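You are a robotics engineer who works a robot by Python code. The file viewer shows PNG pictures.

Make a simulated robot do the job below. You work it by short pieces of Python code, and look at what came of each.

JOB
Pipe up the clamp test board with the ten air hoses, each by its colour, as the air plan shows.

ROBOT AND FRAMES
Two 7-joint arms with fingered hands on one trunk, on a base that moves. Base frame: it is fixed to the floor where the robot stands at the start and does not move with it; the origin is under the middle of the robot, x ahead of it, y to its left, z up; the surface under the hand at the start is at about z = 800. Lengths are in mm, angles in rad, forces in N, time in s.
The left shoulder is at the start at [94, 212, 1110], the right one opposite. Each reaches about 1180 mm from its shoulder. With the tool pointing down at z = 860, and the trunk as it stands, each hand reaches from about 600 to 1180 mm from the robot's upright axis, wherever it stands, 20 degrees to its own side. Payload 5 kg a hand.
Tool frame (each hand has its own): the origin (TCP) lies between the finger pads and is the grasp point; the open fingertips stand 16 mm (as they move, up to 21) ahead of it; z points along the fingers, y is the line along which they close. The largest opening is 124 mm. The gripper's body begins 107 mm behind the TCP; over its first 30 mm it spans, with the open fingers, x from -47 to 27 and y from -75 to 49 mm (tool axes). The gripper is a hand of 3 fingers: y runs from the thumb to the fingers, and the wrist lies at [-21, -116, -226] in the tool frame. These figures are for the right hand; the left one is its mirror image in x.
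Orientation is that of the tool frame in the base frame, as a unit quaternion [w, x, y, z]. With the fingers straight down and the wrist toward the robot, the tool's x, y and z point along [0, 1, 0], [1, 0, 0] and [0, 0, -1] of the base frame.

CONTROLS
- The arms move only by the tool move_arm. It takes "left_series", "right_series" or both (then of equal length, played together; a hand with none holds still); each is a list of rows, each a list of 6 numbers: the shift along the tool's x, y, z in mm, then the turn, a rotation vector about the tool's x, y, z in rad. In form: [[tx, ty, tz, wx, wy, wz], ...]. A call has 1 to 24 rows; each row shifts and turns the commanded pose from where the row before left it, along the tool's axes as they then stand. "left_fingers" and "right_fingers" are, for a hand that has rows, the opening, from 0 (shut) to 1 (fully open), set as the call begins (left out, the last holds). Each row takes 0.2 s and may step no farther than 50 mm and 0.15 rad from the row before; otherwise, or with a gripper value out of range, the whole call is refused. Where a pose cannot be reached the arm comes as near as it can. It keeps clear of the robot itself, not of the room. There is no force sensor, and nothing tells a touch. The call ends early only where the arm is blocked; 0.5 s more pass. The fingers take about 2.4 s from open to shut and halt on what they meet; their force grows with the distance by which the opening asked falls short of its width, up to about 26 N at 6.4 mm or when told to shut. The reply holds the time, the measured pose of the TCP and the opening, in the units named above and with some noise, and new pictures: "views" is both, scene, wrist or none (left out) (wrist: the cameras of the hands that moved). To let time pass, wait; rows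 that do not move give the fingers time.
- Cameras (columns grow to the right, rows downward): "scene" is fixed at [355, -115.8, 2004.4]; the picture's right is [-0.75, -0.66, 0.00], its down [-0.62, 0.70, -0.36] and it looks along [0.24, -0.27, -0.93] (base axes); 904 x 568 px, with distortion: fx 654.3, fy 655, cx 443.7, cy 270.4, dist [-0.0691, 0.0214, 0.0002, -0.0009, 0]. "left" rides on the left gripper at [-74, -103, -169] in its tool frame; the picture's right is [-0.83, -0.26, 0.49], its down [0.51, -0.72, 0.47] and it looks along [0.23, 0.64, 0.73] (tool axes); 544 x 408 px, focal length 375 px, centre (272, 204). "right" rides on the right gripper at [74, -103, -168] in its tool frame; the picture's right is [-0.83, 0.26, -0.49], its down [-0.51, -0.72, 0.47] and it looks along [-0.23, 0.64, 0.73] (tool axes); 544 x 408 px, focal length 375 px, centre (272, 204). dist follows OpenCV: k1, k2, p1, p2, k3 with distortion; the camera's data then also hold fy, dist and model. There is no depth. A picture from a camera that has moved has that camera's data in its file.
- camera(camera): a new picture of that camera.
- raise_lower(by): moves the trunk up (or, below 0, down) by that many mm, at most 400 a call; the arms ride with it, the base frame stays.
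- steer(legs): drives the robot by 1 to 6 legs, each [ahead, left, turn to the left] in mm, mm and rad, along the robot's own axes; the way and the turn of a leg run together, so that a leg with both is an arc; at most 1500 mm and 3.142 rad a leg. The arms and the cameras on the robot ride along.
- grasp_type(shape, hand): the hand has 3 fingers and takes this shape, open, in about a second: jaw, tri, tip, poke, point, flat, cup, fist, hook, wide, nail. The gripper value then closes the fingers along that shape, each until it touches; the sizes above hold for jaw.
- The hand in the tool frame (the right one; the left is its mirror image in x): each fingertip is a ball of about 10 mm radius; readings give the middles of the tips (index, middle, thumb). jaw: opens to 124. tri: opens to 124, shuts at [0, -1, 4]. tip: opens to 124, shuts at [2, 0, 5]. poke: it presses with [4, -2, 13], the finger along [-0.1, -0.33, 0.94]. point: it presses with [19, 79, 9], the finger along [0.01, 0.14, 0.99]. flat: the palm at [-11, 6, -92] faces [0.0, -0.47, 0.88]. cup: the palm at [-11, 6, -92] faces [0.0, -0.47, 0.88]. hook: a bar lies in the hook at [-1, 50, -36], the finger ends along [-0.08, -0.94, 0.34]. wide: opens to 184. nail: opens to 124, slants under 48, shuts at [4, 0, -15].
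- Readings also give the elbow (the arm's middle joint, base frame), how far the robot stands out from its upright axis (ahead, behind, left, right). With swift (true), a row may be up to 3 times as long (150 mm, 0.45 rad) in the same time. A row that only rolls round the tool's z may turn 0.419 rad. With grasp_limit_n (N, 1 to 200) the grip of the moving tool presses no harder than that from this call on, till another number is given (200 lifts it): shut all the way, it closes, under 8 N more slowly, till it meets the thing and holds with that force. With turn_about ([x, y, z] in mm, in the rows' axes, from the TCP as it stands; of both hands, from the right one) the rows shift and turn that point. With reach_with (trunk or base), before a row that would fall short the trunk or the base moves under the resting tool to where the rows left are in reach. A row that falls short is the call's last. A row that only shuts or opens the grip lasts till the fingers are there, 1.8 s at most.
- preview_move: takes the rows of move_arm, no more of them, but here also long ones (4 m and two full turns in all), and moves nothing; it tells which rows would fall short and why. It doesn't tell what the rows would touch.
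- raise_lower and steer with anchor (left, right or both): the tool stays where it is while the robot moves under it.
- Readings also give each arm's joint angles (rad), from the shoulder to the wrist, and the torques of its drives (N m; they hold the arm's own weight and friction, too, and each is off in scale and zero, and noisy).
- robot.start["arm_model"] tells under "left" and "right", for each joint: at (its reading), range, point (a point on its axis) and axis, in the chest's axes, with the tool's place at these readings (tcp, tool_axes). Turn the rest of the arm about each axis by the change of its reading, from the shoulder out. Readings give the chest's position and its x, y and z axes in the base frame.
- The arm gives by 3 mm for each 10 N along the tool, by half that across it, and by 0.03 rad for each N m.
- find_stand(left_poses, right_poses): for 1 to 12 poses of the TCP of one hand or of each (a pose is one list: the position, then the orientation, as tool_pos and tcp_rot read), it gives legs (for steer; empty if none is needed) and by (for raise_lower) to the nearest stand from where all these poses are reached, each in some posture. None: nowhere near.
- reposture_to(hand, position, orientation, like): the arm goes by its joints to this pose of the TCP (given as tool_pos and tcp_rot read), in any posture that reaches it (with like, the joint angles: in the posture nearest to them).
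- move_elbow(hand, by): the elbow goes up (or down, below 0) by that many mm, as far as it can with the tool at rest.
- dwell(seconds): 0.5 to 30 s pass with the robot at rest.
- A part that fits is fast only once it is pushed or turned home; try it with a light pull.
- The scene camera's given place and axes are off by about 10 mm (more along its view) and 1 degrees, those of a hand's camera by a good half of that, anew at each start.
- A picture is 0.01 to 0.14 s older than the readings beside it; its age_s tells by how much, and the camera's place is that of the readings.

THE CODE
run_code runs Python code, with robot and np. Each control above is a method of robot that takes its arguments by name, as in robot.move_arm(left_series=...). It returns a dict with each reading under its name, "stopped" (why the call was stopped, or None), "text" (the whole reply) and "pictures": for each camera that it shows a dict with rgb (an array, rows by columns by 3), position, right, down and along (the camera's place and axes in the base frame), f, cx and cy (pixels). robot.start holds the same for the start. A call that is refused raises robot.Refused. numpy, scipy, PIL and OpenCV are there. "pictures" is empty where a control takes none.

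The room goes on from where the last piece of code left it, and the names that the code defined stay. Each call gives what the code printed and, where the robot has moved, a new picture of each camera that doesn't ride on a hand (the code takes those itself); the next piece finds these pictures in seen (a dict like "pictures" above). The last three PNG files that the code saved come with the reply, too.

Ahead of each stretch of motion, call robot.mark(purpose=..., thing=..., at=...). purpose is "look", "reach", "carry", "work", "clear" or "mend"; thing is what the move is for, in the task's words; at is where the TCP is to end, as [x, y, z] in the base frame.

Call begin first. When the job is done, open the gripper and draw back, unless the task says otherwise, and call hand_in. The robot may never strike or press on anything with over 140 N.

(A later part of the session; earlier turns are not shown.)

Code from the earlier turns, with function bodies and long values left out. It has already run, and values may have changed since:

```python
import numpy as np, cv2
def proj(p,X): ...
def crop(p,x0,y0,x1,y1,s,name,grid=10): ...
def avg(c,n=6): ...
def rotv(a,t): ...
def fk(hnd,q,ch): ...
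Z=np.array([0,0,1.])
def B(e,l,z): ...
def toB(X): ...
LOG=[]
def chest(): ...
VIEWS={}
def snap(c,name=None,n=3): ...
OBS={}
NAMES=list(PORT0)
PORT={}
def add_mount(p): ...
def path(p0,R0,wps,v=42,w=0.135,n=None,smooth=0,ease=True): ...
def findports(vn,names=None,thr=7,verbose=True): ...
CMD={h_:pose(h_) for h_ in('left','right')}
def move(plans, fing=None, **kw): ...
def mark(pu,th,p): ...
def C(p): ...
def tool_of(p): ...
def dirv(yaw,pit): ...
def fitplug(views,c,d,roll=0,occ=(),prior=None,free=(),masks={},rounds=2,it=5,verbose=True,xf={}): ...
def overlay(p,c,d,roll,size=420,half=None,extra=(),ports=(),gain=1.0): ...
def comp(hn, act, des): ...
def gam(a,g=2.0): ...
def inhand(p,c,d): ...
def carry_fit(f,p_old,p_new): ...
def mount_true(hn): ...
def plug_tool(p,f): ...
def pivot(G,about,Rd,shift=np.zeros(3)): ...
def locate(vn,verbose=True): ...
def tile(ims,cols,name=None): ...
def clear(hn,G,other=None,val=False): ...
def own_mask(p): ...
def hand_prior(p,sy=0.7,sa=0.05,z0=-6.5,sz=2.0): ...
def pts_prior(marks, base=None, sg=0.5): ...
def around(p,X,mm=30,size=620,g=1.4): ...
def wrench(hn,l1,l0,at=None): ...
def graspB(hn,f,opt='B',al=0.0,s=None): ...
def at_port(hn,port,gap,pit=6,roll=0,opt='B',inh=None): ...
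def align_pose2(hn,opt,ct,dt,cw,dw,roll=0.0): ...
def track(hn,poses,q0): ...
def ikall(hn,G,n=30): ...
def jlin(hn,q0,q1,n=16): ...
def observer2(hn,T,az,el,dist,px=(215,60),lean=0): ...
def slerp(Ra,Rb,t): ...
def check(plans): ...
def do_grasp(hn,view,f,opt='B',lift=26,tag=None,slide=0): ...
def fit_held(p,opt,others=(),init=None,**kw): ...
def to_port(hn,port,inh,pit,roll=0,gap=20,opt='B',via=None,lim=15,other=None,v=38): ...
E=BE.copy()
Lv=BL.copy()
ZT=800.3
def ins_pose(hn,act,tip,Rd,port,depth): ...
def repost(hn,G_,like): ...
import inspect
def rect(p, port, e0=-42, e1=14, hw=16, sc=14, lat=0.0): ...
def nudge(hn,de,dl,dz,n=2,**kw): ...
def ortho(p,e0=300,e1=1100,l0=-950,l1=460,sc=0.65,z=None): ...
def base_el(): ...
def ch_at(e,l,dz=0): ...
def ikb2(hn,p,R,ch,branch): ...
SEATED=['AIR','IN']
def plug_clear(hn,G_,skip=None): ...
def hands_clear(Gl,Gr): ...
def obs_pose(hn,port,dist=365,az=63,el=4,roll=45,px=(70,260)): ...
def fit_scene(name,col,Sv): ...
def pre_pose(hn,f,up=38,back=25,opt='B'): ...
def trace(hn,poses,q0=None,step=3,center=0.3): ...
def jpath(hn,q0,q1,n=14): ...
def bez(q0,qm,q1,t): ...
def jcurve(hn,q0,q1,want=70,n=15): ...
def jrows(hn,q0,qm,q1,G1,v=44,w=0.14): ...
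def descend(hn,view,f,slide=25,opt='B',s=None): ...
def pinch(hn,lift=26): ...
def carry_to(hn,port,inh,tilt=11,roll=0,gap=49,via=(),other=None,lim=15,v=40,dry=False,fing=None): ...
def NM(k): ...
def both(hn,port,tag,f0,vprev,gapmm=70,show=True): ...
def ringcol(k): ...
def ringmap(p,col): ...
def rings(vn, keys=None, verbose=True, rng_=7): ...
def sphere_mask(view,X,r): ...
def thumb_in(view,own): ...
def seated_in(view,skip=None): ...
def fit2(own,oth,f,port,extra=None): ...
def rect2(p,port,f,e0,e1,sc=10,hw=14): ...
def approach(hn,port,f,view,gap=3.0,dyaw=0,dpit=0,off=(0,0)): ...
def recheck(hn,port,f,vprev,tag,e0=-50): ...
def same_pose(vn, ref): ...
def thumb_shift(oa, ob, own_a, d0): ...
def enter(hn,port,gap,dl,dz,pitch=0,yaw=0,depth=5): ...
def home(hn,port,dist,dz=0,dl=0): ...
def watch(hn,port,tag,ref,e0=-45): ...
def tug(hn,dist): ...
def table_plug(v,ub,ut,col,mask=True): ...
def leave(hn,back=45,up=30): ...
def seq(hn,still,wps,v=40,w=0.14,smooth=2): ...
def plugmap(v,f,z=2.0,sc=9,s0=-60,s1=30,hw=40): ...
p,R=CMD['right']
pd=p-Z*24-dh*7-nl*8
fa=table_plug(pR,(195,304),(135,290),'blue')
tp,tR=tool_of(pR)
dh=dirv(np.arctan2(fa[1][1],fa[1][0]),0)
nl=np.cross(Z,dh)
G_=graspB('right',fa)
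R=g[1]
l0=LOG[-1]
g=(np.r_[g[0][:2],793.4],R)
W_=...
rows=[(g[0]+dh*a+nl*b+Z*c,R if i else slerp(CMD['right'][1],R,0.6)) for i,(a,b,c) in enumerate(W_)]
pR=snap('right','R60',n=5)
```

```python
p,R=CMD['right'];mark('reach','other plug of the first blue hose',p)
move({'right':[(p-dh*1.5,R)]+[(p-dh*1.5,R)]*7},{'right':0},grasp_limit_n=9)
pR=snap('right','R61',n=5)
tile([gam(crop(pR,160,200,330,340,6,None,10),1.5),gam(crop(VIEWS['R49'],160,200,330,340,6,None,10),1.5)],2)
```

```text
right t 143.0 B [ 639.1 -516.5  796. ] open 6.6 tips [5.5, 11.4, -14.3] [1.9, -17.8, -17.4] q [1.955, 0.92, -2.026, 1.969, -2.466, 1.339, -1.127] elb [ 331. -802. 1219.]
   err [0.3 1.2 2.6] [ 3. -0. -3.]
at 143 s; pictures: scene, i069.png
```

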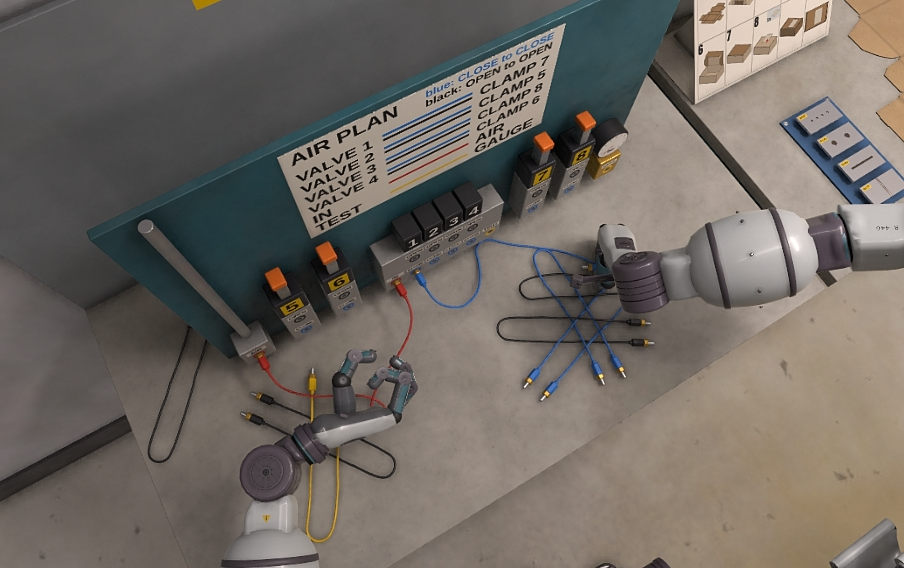

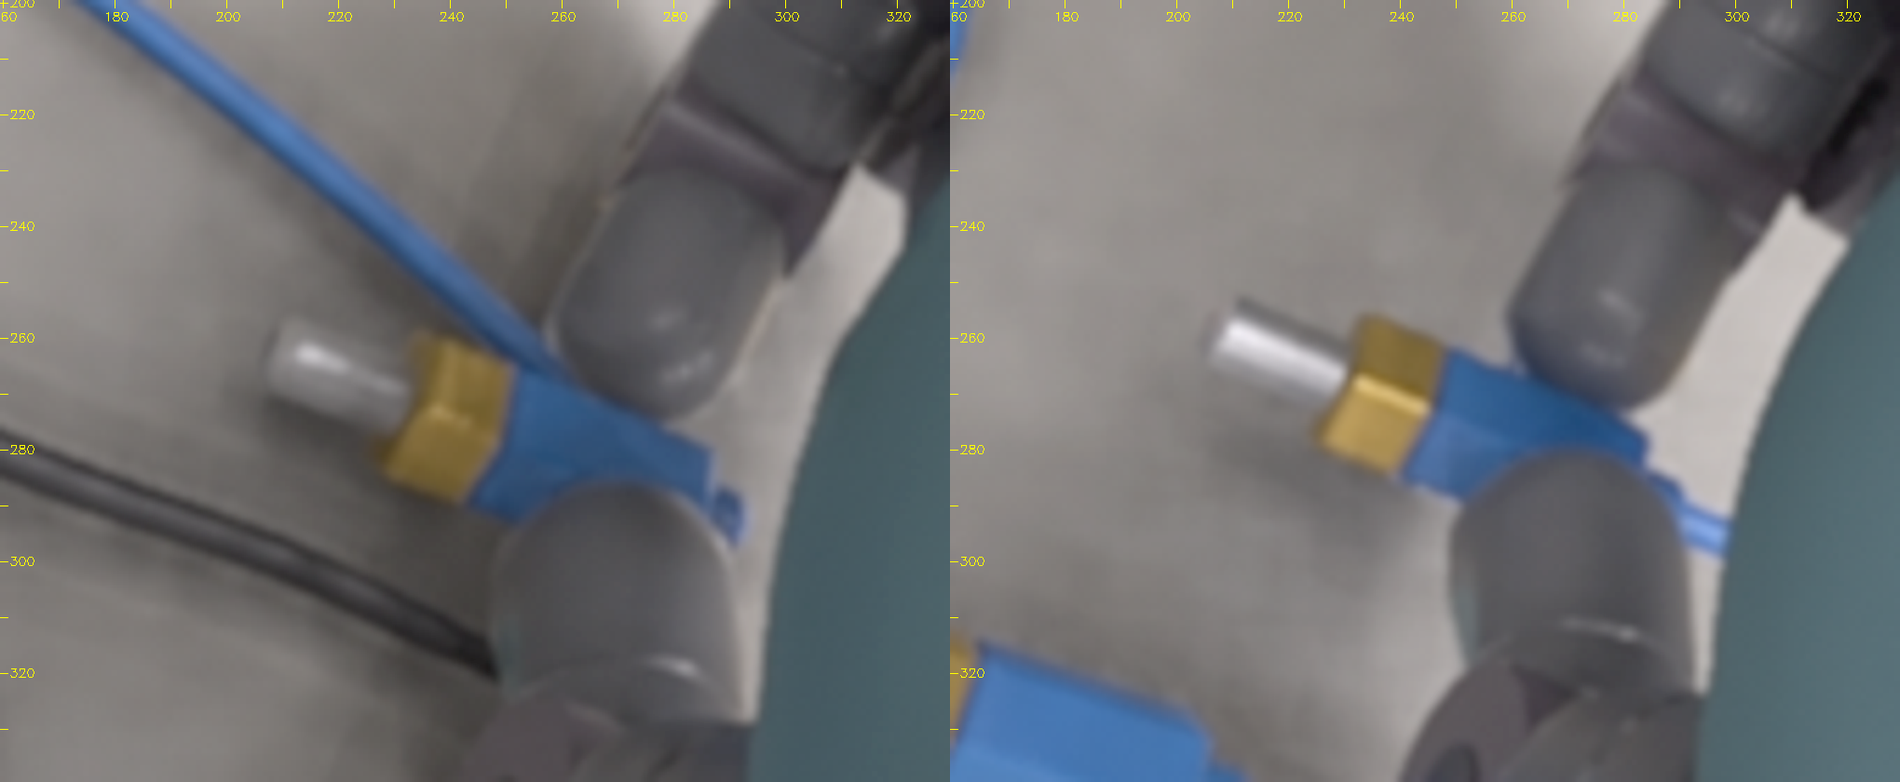

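```python
p,R=CMD['right'];mark('carry','blue hose plug to clamp 7 CLOSE',PORT['7C']-E*22-Z*10)
move({'right':[(p+Z*4,R),(p+Z*11,R),(p+Z*20,R),(p+Z*32,R),(p+Z*44,R),(p+Z*52,R)]})
pR=snap('right','R62',n=5);add_mount(pR);pL=snap('left','L62',n=5);same_pose('L62',VIEWS['L50'])
fh=fit_held(pR,'B')
tile([gam(crop(pR,100,140,370,408,3,None,10),1.4),overlay(pR,*fh,size=800,half=40,gain=1.3),around(pL,fh[0],70,900,1.2)],3)
```

```text
right t 144.6 B [ 640.3 -518.3  846.2] open 2.9 tips [6.6, 9.5, -12.0] [3.2, -17.2, -16.0] q [2.014, 0.953, -1.99, 2.018, -2.405, 1.389, -1.178] elb [ 318. -810. 1242.]
   err [ 1.4 -0.6  0.8] [ 0.  0. -3.]
   L62 rings ['TEST', '7C', '1O', '2O', '3O', '4O'] shift [-0.22 -0.04]
fit c [ 654.2 -492.5  853.1] yaw/pitch/roll [56.6 -4.3 54.9]  sd [0.1 0.5 0.7 0.6 0.9 2. ] rms 0.73
  tool: c [28.1 -5.1 -7.2] d [ 0.99 -0.09  0.07] | index [-12.5   3.1 -23.1] thumb [ 14.4   7.1 -24.3]
at 145 s; pictures: scene, i070.png
```

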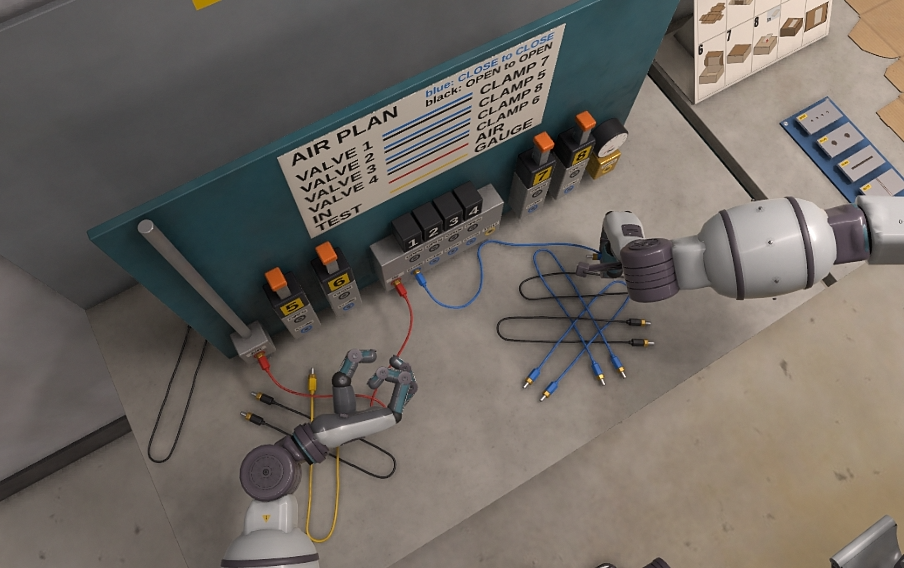

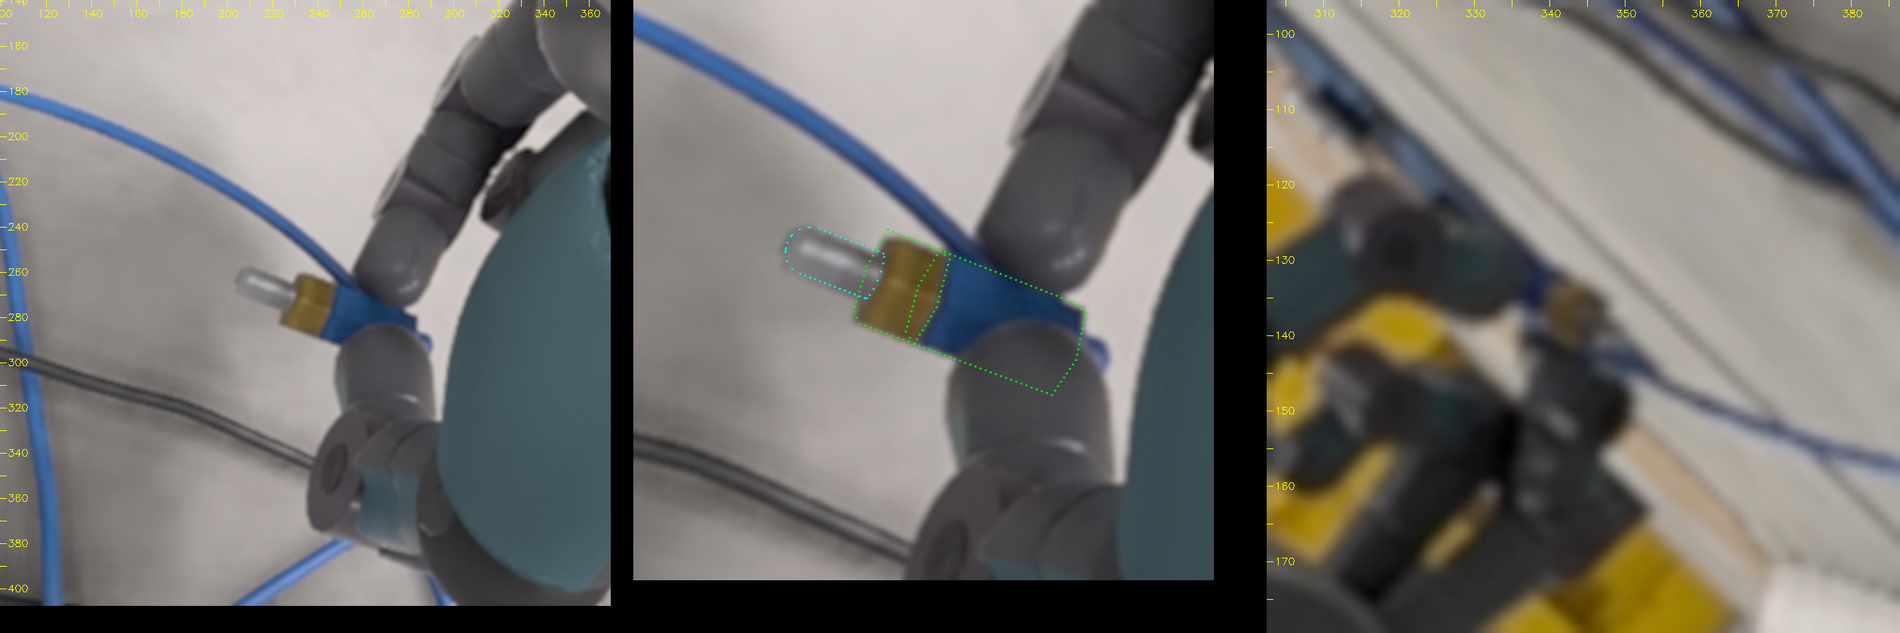

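```python
inh=plug_tool(pR,fh);vprev=pR
GO=obs_pose('left','7C');p,R=CMD['right']
pl=path(*CMD['left'],[GO],n=11)
carry_to('right','7C',inh,10,-10,via=lambda GI:[(B(650,-490,890),slerp(R,GI[1],0.5))],other={'left':pl},v=25)
def standoff(hn,port,f,vprev,tag):
    ot='right' if hn=='left' else 'left';a,b=hn[0].upper()+tag,ot[0].upper()+tag
    own=snap(hn,a,n=5);add_mount(own);oth=snap(ot,b,n=5);rings(a);findports(b,verbose=False)
    ks=[k for v,k in OBS if v==b]
    for k in ks:
        if k in SEATED or np.linalg.norm(OBS[(b,k)]-proj(C(oth),PORT[k])[0])>3: OBS.pop((b,k))
    locate(b);fb=carry_fit(f,vprev,own);f2=fit2(own,oth,fb,port)
    tile([gam(crop(own,0,0,544,408,2,None,20),1.3),gam(crop(oth,0,0,544,408,2,None,20),1.3)],2)
    tile([rect2(own,port,f2,-85,10),rect2(oth,port,f2,-85,10),rect(own,port,-85,10,14,10),rect(oth,port,-85,10,14,10)],2)
    return own,oth,f2
own,oth,f2=standoff('right','7C',fh,vprev,'63')
```

```text
plug pitch 5.7 | seated board 3.2(#19,box0) table 66(#0) (np.float64(198.7), '1C', 12)
right: n 10 board 44@9 table 59@0 | left: n 11 board 110@1 table 81@10 | hands 63@10 | every row is in reach | every row is in reach
   0 [ 2.02  0.94 -1.97  2.02 -2.37  1.43 -1.12] err 0.0 mg 0.49 elb [ 327. -806. 1242.] wr [ 541. -453. 1080.]
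   9 [ 1.91  0.68 -1.75  1.68 -2.01  1.7  -0.38] err 0.0 mg 0.31 elb [ 409. -712. 1206.] wr [ 662. -365. 1098.]
right t 147.3 B [ 713.6 -441.   862.2] open 1.0 tips [9.6, 8.9, -12.9] [1.3, -15.7, -15.7] q [1.918, 0.675, -1.759, 1.681, -2.007, 1.693, -0.382] elb [ 409. -712. 1209.]
   err [0.2 1.9 0.4] [-3. -3.  3.]
left t 147.3 B [ 656.5 -315.2  975.7] open 20.3 tips [-5.8, 20.1, -13.0] [-2.5, -20.7, -15.6] q [1.075, 0.637, -0.901, 1.833, -0.984, 0.56, 0.058] elb [267. 247. 944.]
   err [-1.8 -1.3  0.6] [6. 4. 6.]
R63 7C [-1.6 -0.1] 0.33; 7O [-2.1  0.6] 0.45; 8C [-1.2 -0.4] 0.21
R63 ['7C', '7O', '8C'] dv [-0.4 -0.7  0.2  2.7  0.7 -0.5] res 0.17
fit c [ 739.9 -439.9  873.5] yaw/pitch/roll [ 3.9 10.9 65.2]  sd [0.1 0.1 0.2 0.5 0.5 1.5] rms 0.74
  tip rel. port [-36.8   3.    0.5]
  tool: c [27.6 -5.8 -6.2] d [ 0.98 -0.17 -0.  ] | index [-12.3   4.9 -20.3] thumb [ 12.6  11.7 -24.2]
at 147 s; pictures: scene, i071.png, i072.png
```

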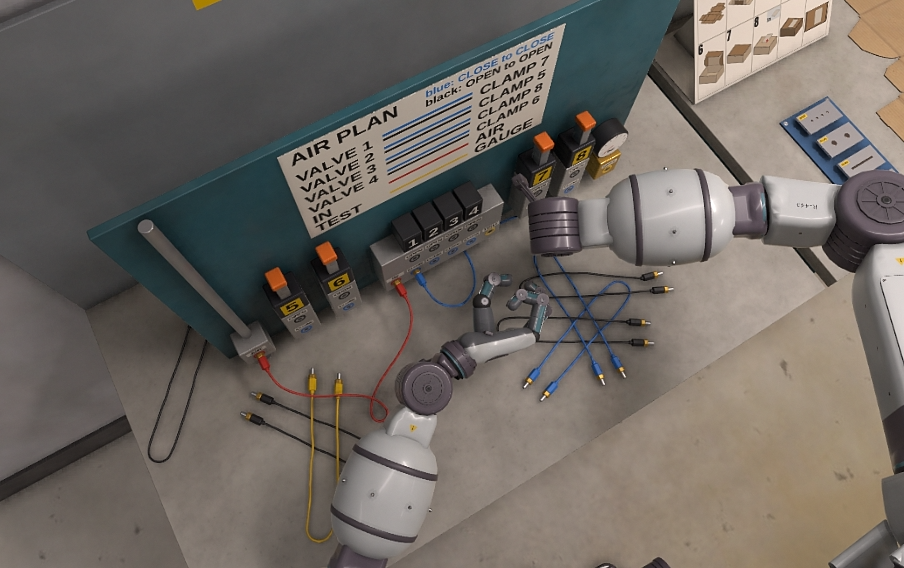

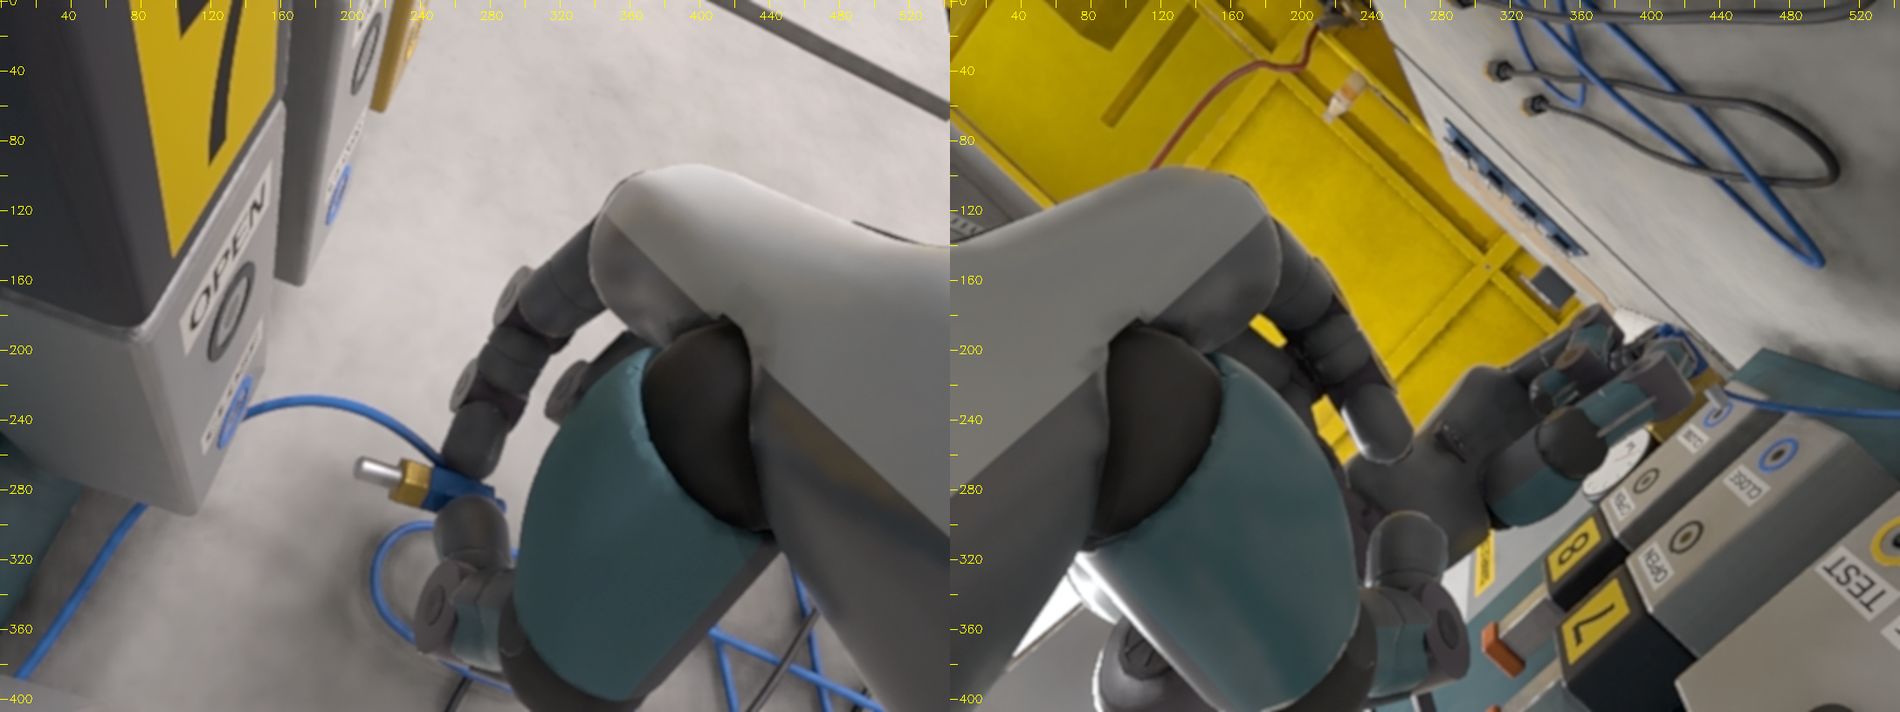

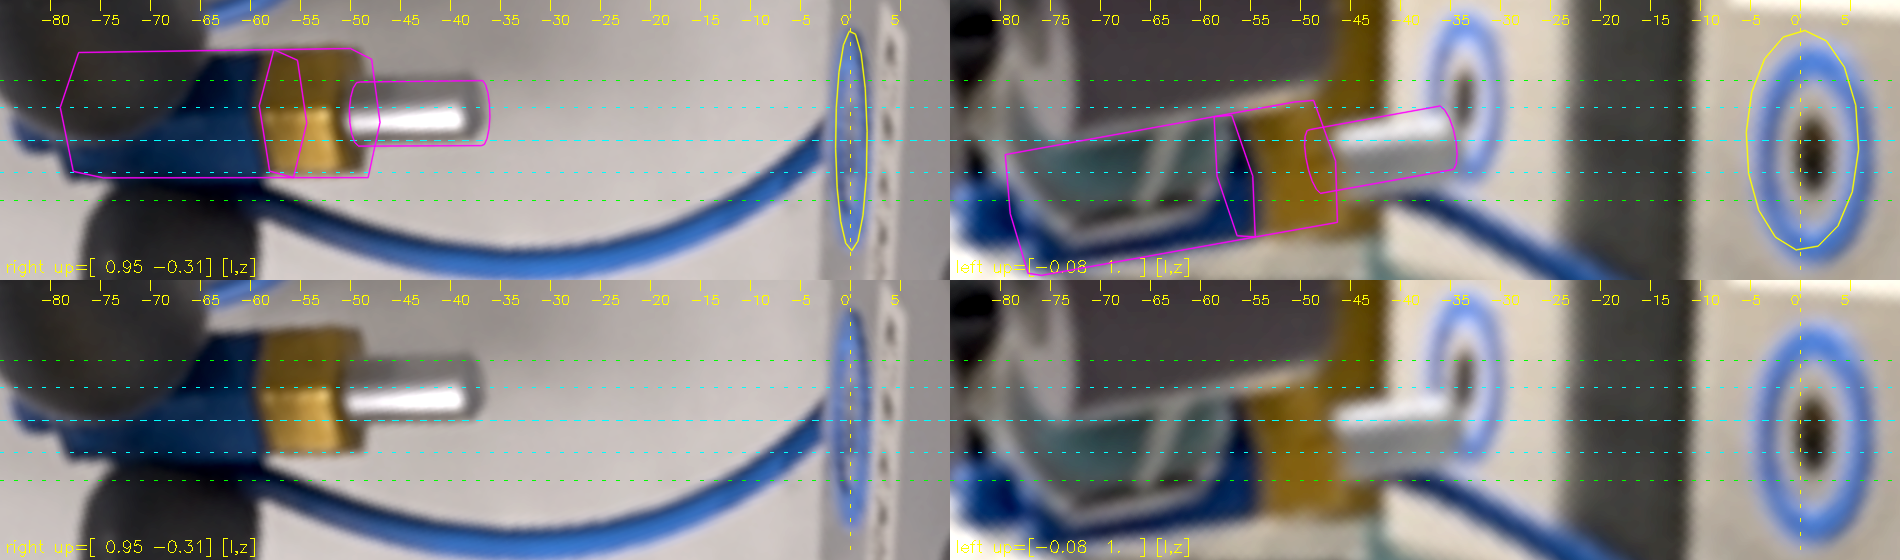

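```python
def tie(vn):
    p=VIEWS[vn];p.pop('dv',None)
    for kk in [kk for kk in OBS if kk[0]==vn]: OBS.pop(kk)
    findports(vn,verbose=False);ks=[k for v,k in OBS if v==vn]
    for k in ks:
        if k in SEATED: OBS.pop((vn,k))
    ks=[k for v,k in OBS if v==vn]
    if len(ks)>2:
        d=np.array([OBS[(vn,k)]-proj(C(p),PORT[k])[0] for k in ks]);m=np.median(d,0)
        for k,x in zip(ks,d):
            if np.linalg.norm(x-m)>1.6: OBS.pop((vn,k))
    locate(vn)
findports('L63');tie('L63')
def unrect(p,port,e,y):
    q=C(p);v=PORT[port]-q['position'];n=np.cross(v,E);n/=np.linalg.norm(n);n*=np.sign(n[2]) if abs(n[2])>0.7 else np.sign(n@Lv)
    return proj(q,PORT[port]+E*e+n*y)[0]
tile([rect(own,'7C',-85,10,14,19),rect(oth,'7C',-85,10,14,19)],1)
```

```text
L63 7C(x) [ 2.5 -0.2] e7.1 c54; 7O(x) [-0.9  0.1] e23.8 c-11; 8C(x) [ 1.8 -0.2] e16.1 c41; 8O(x) [ 0.8 -1.3] e17.8 c0; GAUGE(x) [-5.6 -4.2] e3.1 c-0
at 147 s; pictures: i073.png
```

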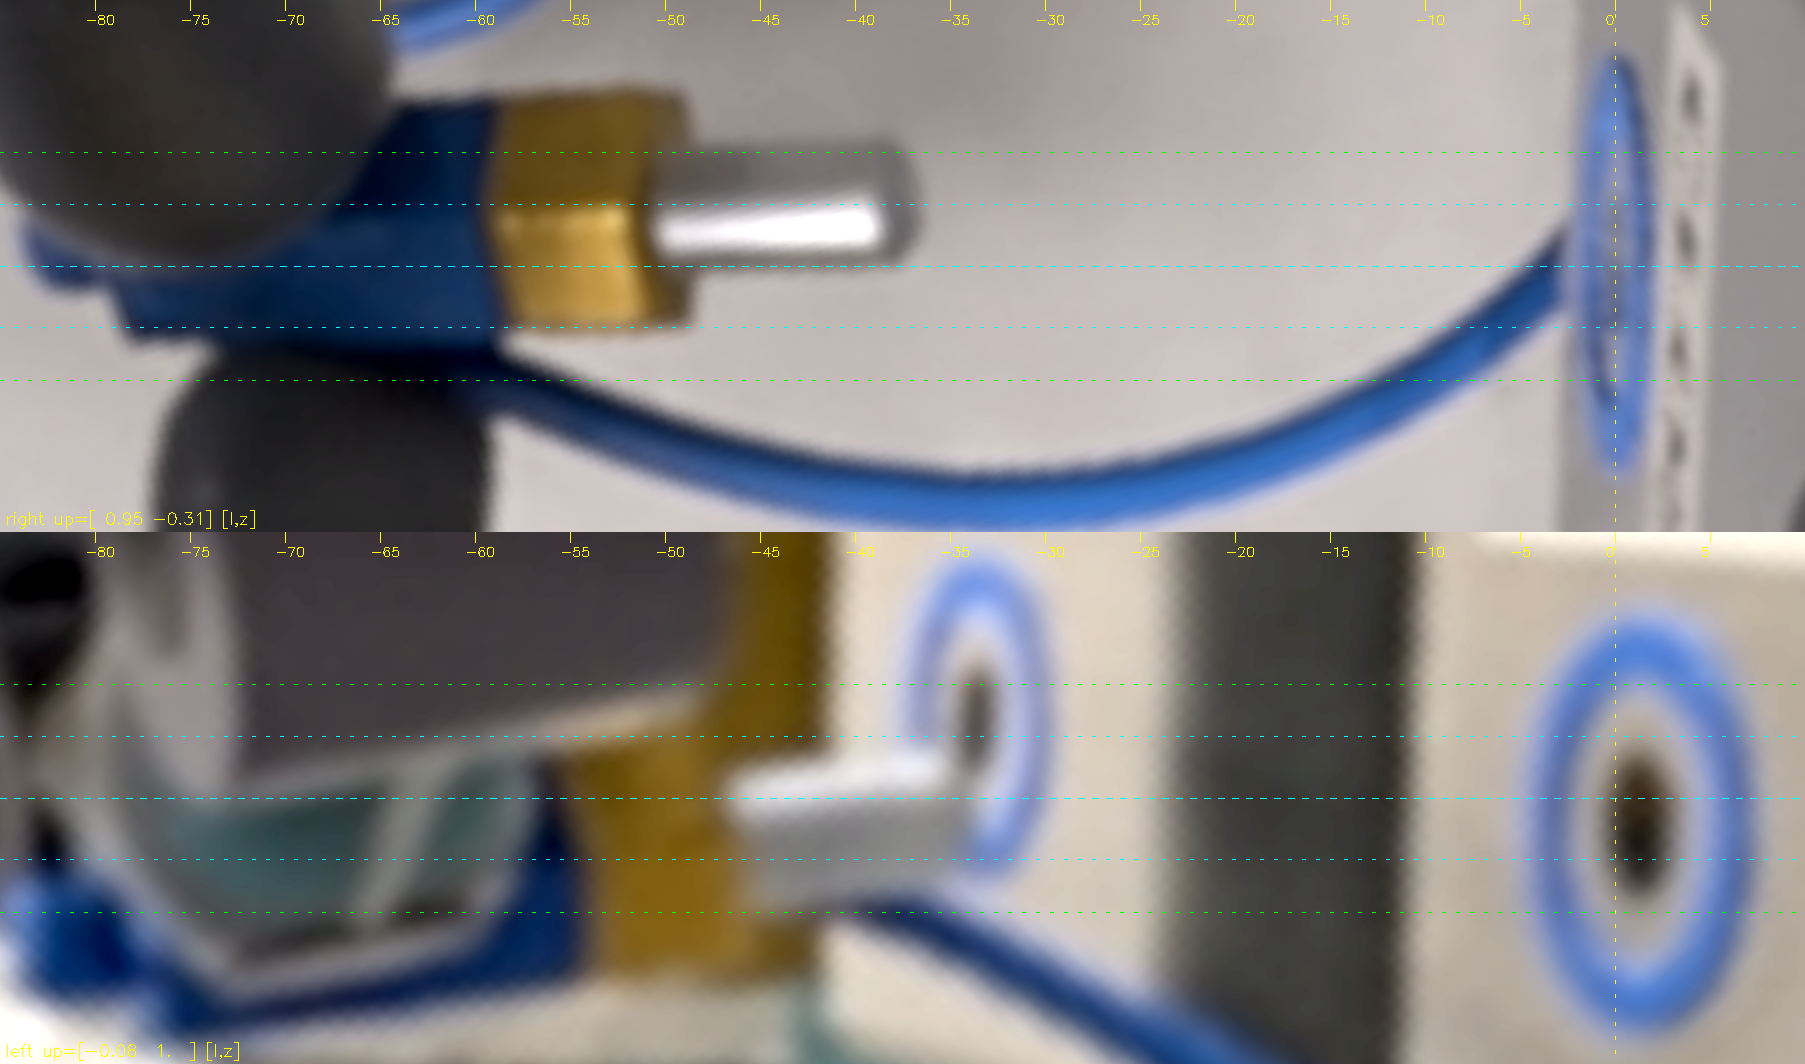

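```python
src=inspect.getsource(rings).replace('>420','>maxd').replace('rng_=7)','rng_=7,maxd=480)');exec(src)
mk=[(oth,-35,*unrect(oth,'7C',-82.0,(798-940)/19)),(oth,12.7,*unrect(oth,'7C',-34.8,(798-812)/19))]
rings('L63',['7C','7O','TEST'])
m=thumb_in(oth,own)|own_mask(oth)
f2=fitplug([own,oth],*f2,prior=pts_prior(mk,hand_prior(own,sy=1.0,sa=0.15,z0=-9,sz=3),sg=0.25),masks={'right':own_mask(own),'left':m},rounds=3);print(toB(f2[0]+f2[1]*12.7-PORT['7C']).round(1));inhand(own,*f2[:2])
tile([rect2(own,'7C',f2,-85,10,19),rect2(oth,'7C',f2,-85,10,19)],1)
act=tool_of(own);tip=f2[0]+f2[1]*12.7
for dy,dp in[(0,0),(0,-1),(2,-1),(2,0),(0,1)]:
    Rd=rotv(Z,np.radians(dy))@rotv(-Lv,np.radians(dp));g=pivot(act,tip,Rd,PORT['7C']+E*(12.7+3)-tip);print(dy,dp,clear('right',g),toB(g[0]+g[1]@mount_true('right')[0]).round())
print('earlier camera e',toB(VIEWS['R53']['position']).round(),toB(VIEWS['R56']['position']).round())
```

```text
L63 7C [ 2.2 -0.1] 0.43; 7O [ 2.1 -0.1] 0.42
L63 ['7C', '7O'] dv [-0.5 -0.1  0.6 -1.8 -0.5 -1.5] res 0.07
fit c [ 739.7 -439.6  874.3] yaw/pitch/roll [ 3.5  8.9 67.9]  sd [0.1 0.1 0.1 0.4 0.3 1.4] rms 0.74
[-36.8   3.2   0.9]
  tool: c [27.6 -6.2 -7. ] d [ 0.99 -0.16  0.03] | index [-12.7   3.3 -20.4] thumb [ 12.2  10.  -24.7]
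0 0 board 0.0(#19,box0) table 64(#0) [ 814. -385. 1060.]
0 -1 board -3.4(#19,box0) table 64(#0) [ 817. -385. 1060.]
2 -1 board -1.0(#19,box0) table 64(#0) [ 815. -384. 1060.]
2 0 board 2.4(#19,box0) table 64(#0) [ 812. -384. 1060.]
0 1 board 3.5(#19,box0) table 63(#0) [ 810. -385. 1060.]
earlier camera e [ 811. -123. 1066.] [ 810. -125. 1064.]
at 147 s; pictures: i074.png
```

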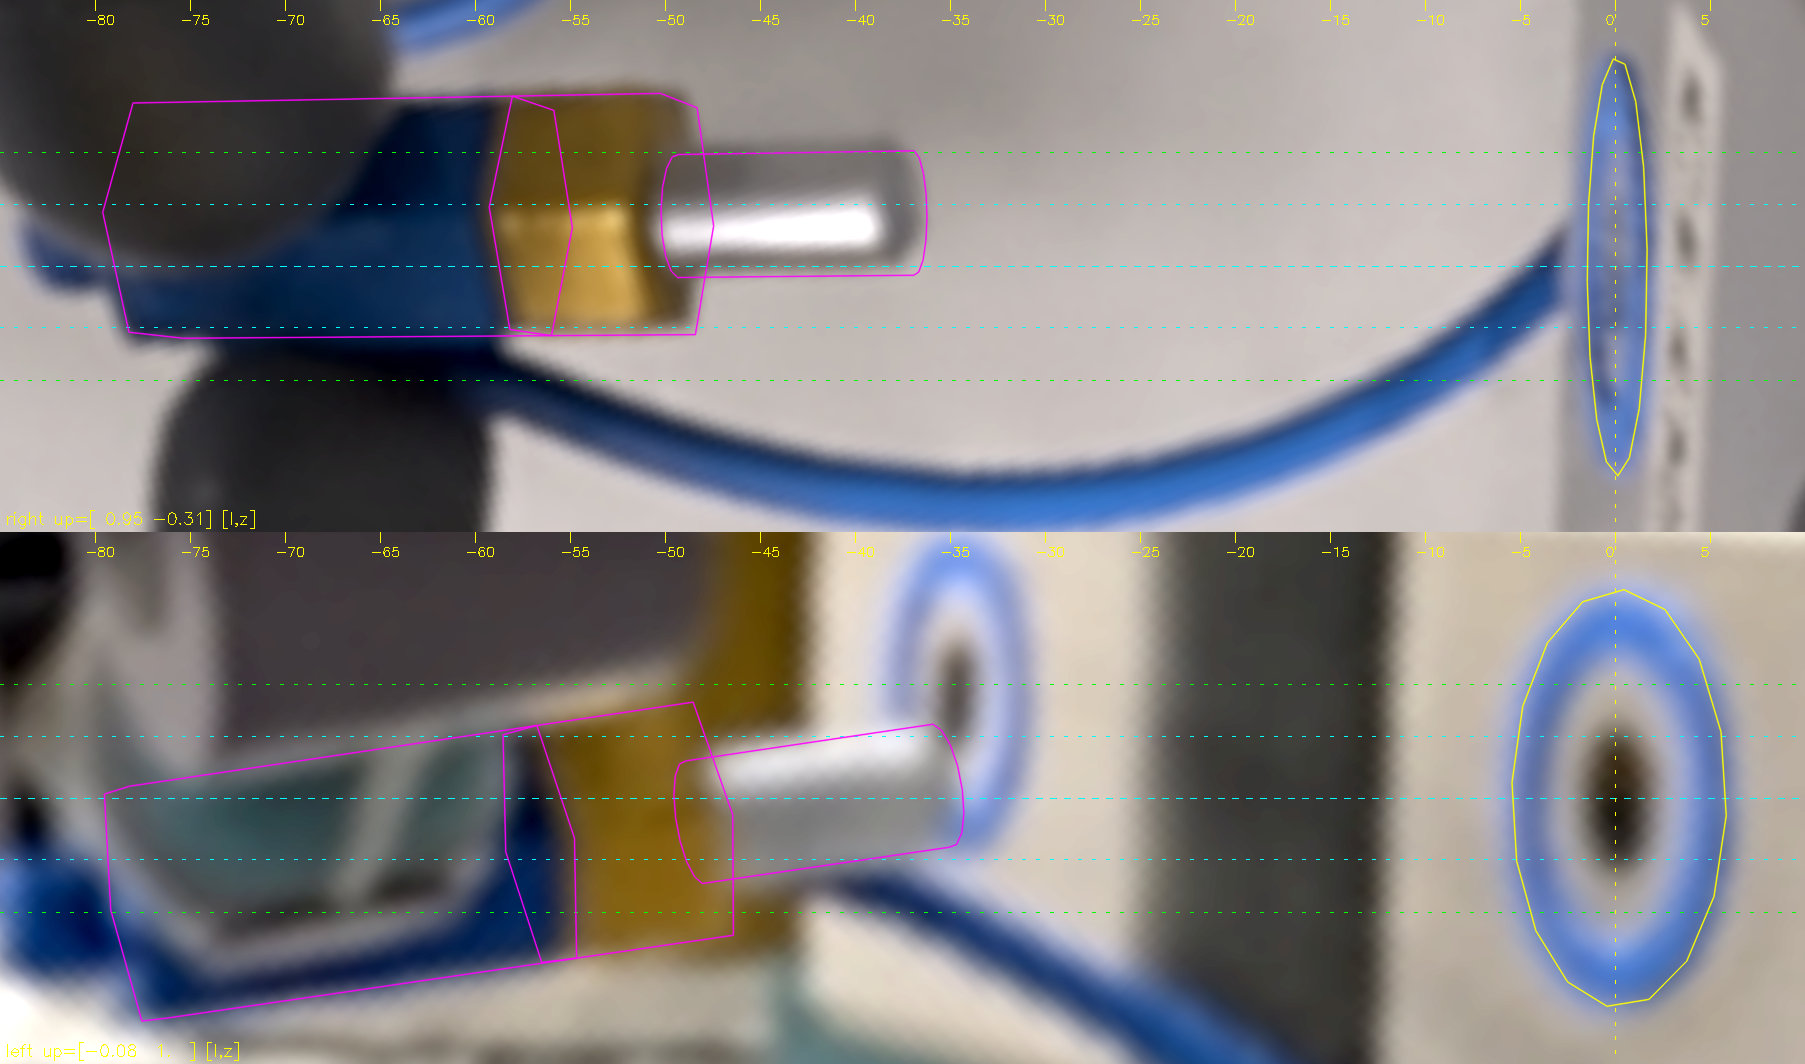

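```python
def standoff(hn,port,f,vprev,tag,keys=None,extra=None,pics=True):
    ot='right' if hn=='left' else 'left';a,b=hn[0].upper()+tag,ot[0].upper()+tag
    own=snap(hn,a,n=5);add_mount(own);oth=snap(ot,b,n=5);rings(a);rings(b,keys or okeys(port))
    fb=carry_fit(f,vprev,own);f2=fit2(own,oth,fb,port,extra)
    if pics: tile([gam(crop(own,0,0,544,408,2,None,20),1.3),gam(crop(oth,0,0,544,408,2,None,20),1.3)],2)
    tile([rect2(own,port,f2,-85,10),rect2(oth,port,f2,-85,10),rect(own,port,-85,10,14,10),rect(oth,port,-85,10,14,10)],2)
    return own,oth,f2
def okeys(port): return [k for k in NAMES if abs((PORT[k]-PORT[port])@Lv)<62]
def recheck(hn,port,f,vprev,oprev,tag,e0=-48,pic=True):
    ot='right' if hn=='left' else 'left';a,b=hn[0].upper()+tag,ot[0].upper()+tag
    own=snap(hn,a,n=5);oth=snap(ot,b,n=5)
    for k in('position','right','down','along','dv'): oth[k]=oprev[k].copy()
    if (PORT[port]-own['position'])@E>8: rings(a)
    if 'dv' not in own: own['dv']=vprev['dv'].copy()
    fb=carry_fit(f,vprev,own);print('  carried tip',toB(fb[0]+fb[1]*12.7-PORT[port]).round(1))
    if pic: tile([rect2(own,port,fb,e0,12,15),rect2(oth,port,fb,e0,12,15),rect(own,port,e0,12,14,15),rect(oth,port,e0,12,14,15)],2)
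    return own,oth,fb
approach('right','7C',f2,own,dpit=-1.5,off=(-0.4,0))
own2,oth2,fb=recheck('right','7C',f2,own,oth,'64')
```

```text
right t 148.3 B [ 748.  -445.8  862. ] open 1.0 tips [9.6, 8.9, -12.9] [1.3, -15.7, -15.7] q [1.92, 0.632, -1.751, 1.557, -1.984, 1.682, -0.471] elb [ 423. -690. 1207.]
   err [1.1 0.7 0. ] [-2.  3.  2.]
  carried tip [-3.  -0.9  0.6]
at 148 s; pictures: scene, i075.png
```

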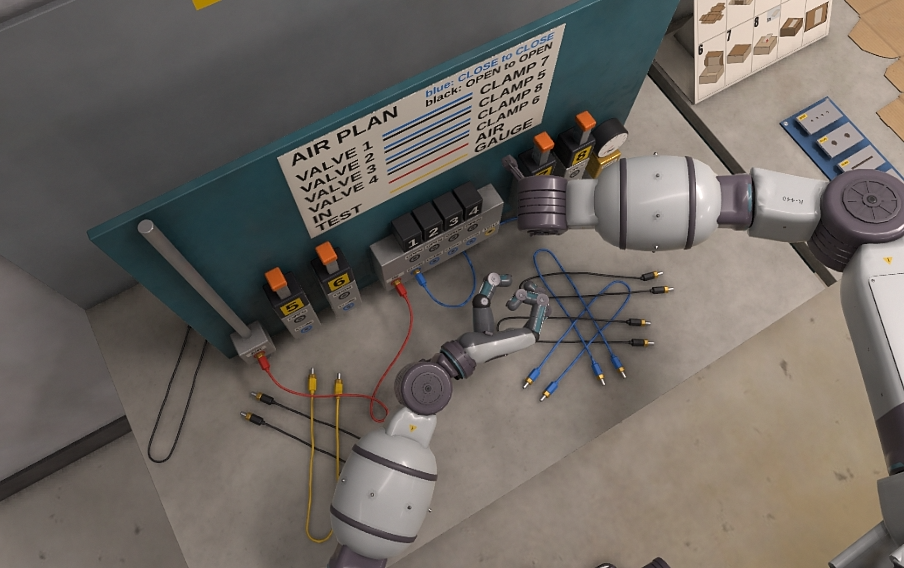

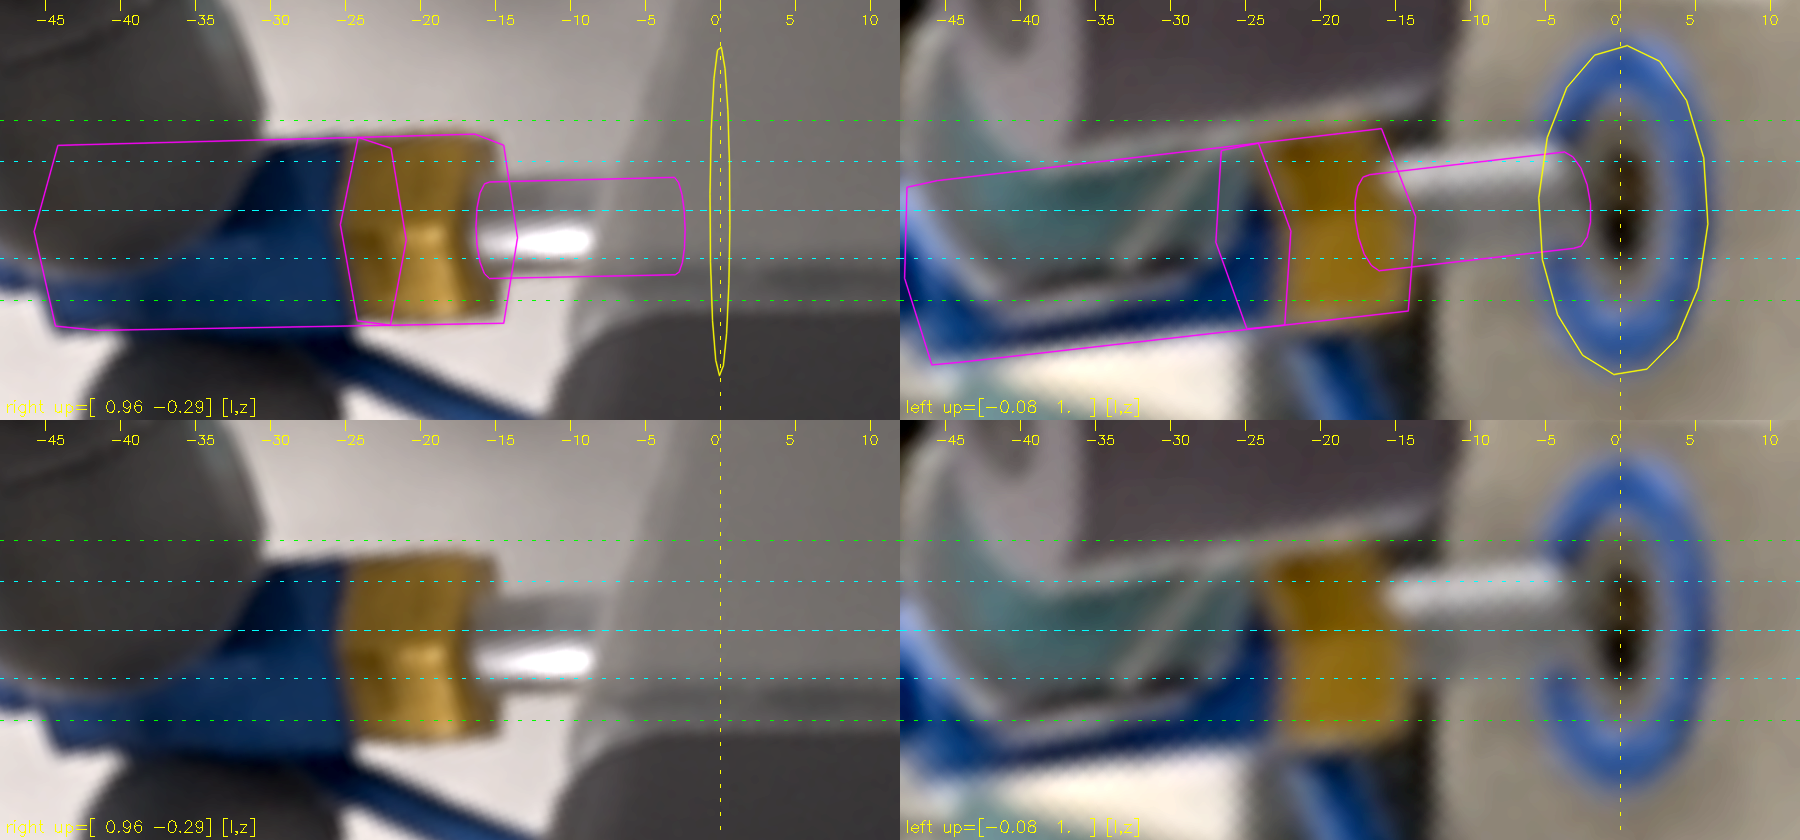

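```python
def fk_log(hn,l):
    R=np.array(l['chest axes']).T;u,s,vt=np.linalg.svd(R);return fk(hn,np.array(l[hn+'_joint angles']),chest())[:2]
def tip_by_joints(hn,f,view,la,lb):
    ct,dt=plug_tool(view,f);t=ct+dt*12.7;a,b=fk_log(hn,la),fk_log(hn,lb);return f[0]+f[1]*12.7+(b[0]+b[1]@t)-(a[0]+a[1]@t)
print([(l['time'],l['right_joint angles'],l['chest position'],toB(np.array(l['right_tool_pos'])).round(1).tolist()) for l in LOG[-4:]])
print(toB(tip_by_joints('right',f2,own,LOG[-2],LOG[-1])-PORT['7C']).round(2))
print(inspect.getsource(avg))
for i in range(6):
    r=robot.camera(camera='right');print(r['time'],toB(np.array(r['pictures']['right']['position'])).round(2),r.get('right_tool_pos'),r.get('right_joint angles'))
tile([gam(crop(own,0,0,544,408,2,None,20),1.3),gam(crop(own2,0,0,544,408,2,None,20),1.3)],2)
```

```text
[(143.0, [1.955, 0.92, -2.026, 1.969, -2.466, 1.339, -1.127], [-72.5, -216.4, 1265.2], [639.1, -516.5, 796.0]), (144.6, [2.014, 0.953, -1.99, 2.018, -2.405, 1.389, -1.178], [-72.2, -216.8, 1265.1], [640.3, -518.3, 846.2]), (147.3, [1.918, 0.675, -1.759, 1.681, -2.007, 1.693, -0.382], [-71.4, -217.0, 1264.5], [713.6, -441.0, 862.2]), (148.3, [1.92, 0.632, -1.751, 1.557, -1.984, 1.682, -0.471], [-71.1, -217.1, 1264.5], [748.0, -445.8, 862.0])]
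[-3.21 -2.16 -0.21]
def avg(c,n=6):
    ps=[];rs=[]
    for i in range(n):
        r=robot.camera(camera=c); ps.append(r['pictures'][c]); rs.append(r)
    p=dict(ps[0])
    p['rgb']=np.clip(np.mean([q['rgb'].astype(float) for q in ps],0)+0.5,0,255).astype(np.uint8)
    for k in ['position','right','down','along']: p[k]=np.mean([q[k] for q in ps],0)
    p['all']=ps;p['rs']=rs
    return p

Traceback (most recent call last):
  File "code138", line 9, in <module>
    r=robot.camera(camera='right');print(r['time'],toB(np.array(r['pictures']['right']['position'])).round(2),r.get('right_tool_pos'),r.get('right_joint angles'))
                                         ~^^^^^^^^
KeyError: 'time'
at 148 s; pictures: none, as the robot has not moved
```

```python
def sideview(p,l,e0,e1,z0,z1,sc=10):
    es=np.arange(e0,e1,1/sc);zs=np.arange(z1,z0,-1/sc);X=B(0,l,0)+es[None,:,None]*E+zs[:,None,None]*Z;u=proj(C(p),X.reshape(-1,3)).reshape(len(zs),len(es),2).astype(np.float32)
    a=gam(cv2.remap(p['rgb'],u[...,0],u[...,1],cv2.INTER_CUBIC),1.5).copy()
    for z in range(int(z0)+5,int(z1),5): cv2.line(a,(0,int((z1-z)*sc)),(8,int((z1-z)*sc)),(255,255,0),1);cv2.putText(a,str(z),(10,int((z1-z)*sc)+4),0,0.45,(255,255,0),1)
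    for e in range(int(e0)+10,int(e1),10): cv2.line(a,(int((e-e0)*sc),0),(int((e-e0)*sc),8),(255,255,0),1);cv2.putText(a,str(e),(int((e-e0)*sc)-12,22),0,0.45,(255,255,0),1)
    return a
tile([sideview(p_,-417.1,780,840,940,1020,9) for p_ in(oth,own,own2)],3)
```

```text
at 148 s; pictures: i076.png
```

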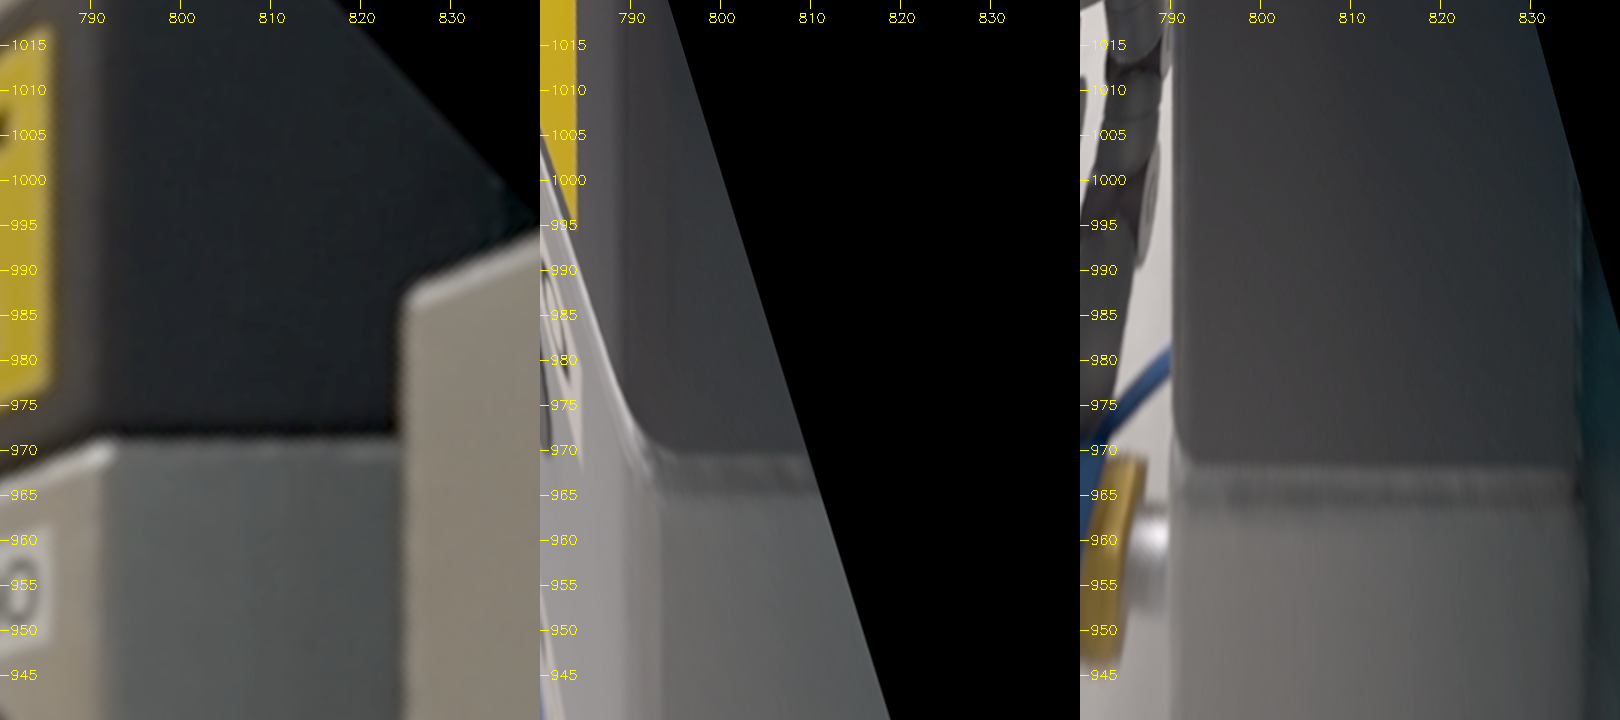

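```python
enter('right','7C',3.0,1.0,-0.8,pitch=7.4,yaw=3.5,depth=5)
own3,oth3,fb3=recheck('right','7C',fb,own2,oth,'65')
```

```text
right t 149.4 B [ 753.9 -445.5  861.9] open 1.0 tips [9.6, 8.9, -12.9] [1.3, -15.7, -15.7] q [1.918, 0.621, -1.749, 1.534, -1.986, 1.677, -0.482] elb [ 426. -688. 1206.]
   err [-1.  -0.3  0.1] [-2.  1.  4.]
hand pushes with [2.3 0.3 0.9] res [-0.4 -0.1 -0.   0.8  0.1  0.1  1.2] | full [4.9 0.2 0.9] [ 0.01  0.59 -0.1 ]
  carried tip [3.9 0.3 0.3]
at 149 s; pictures: scene, i077.png
```

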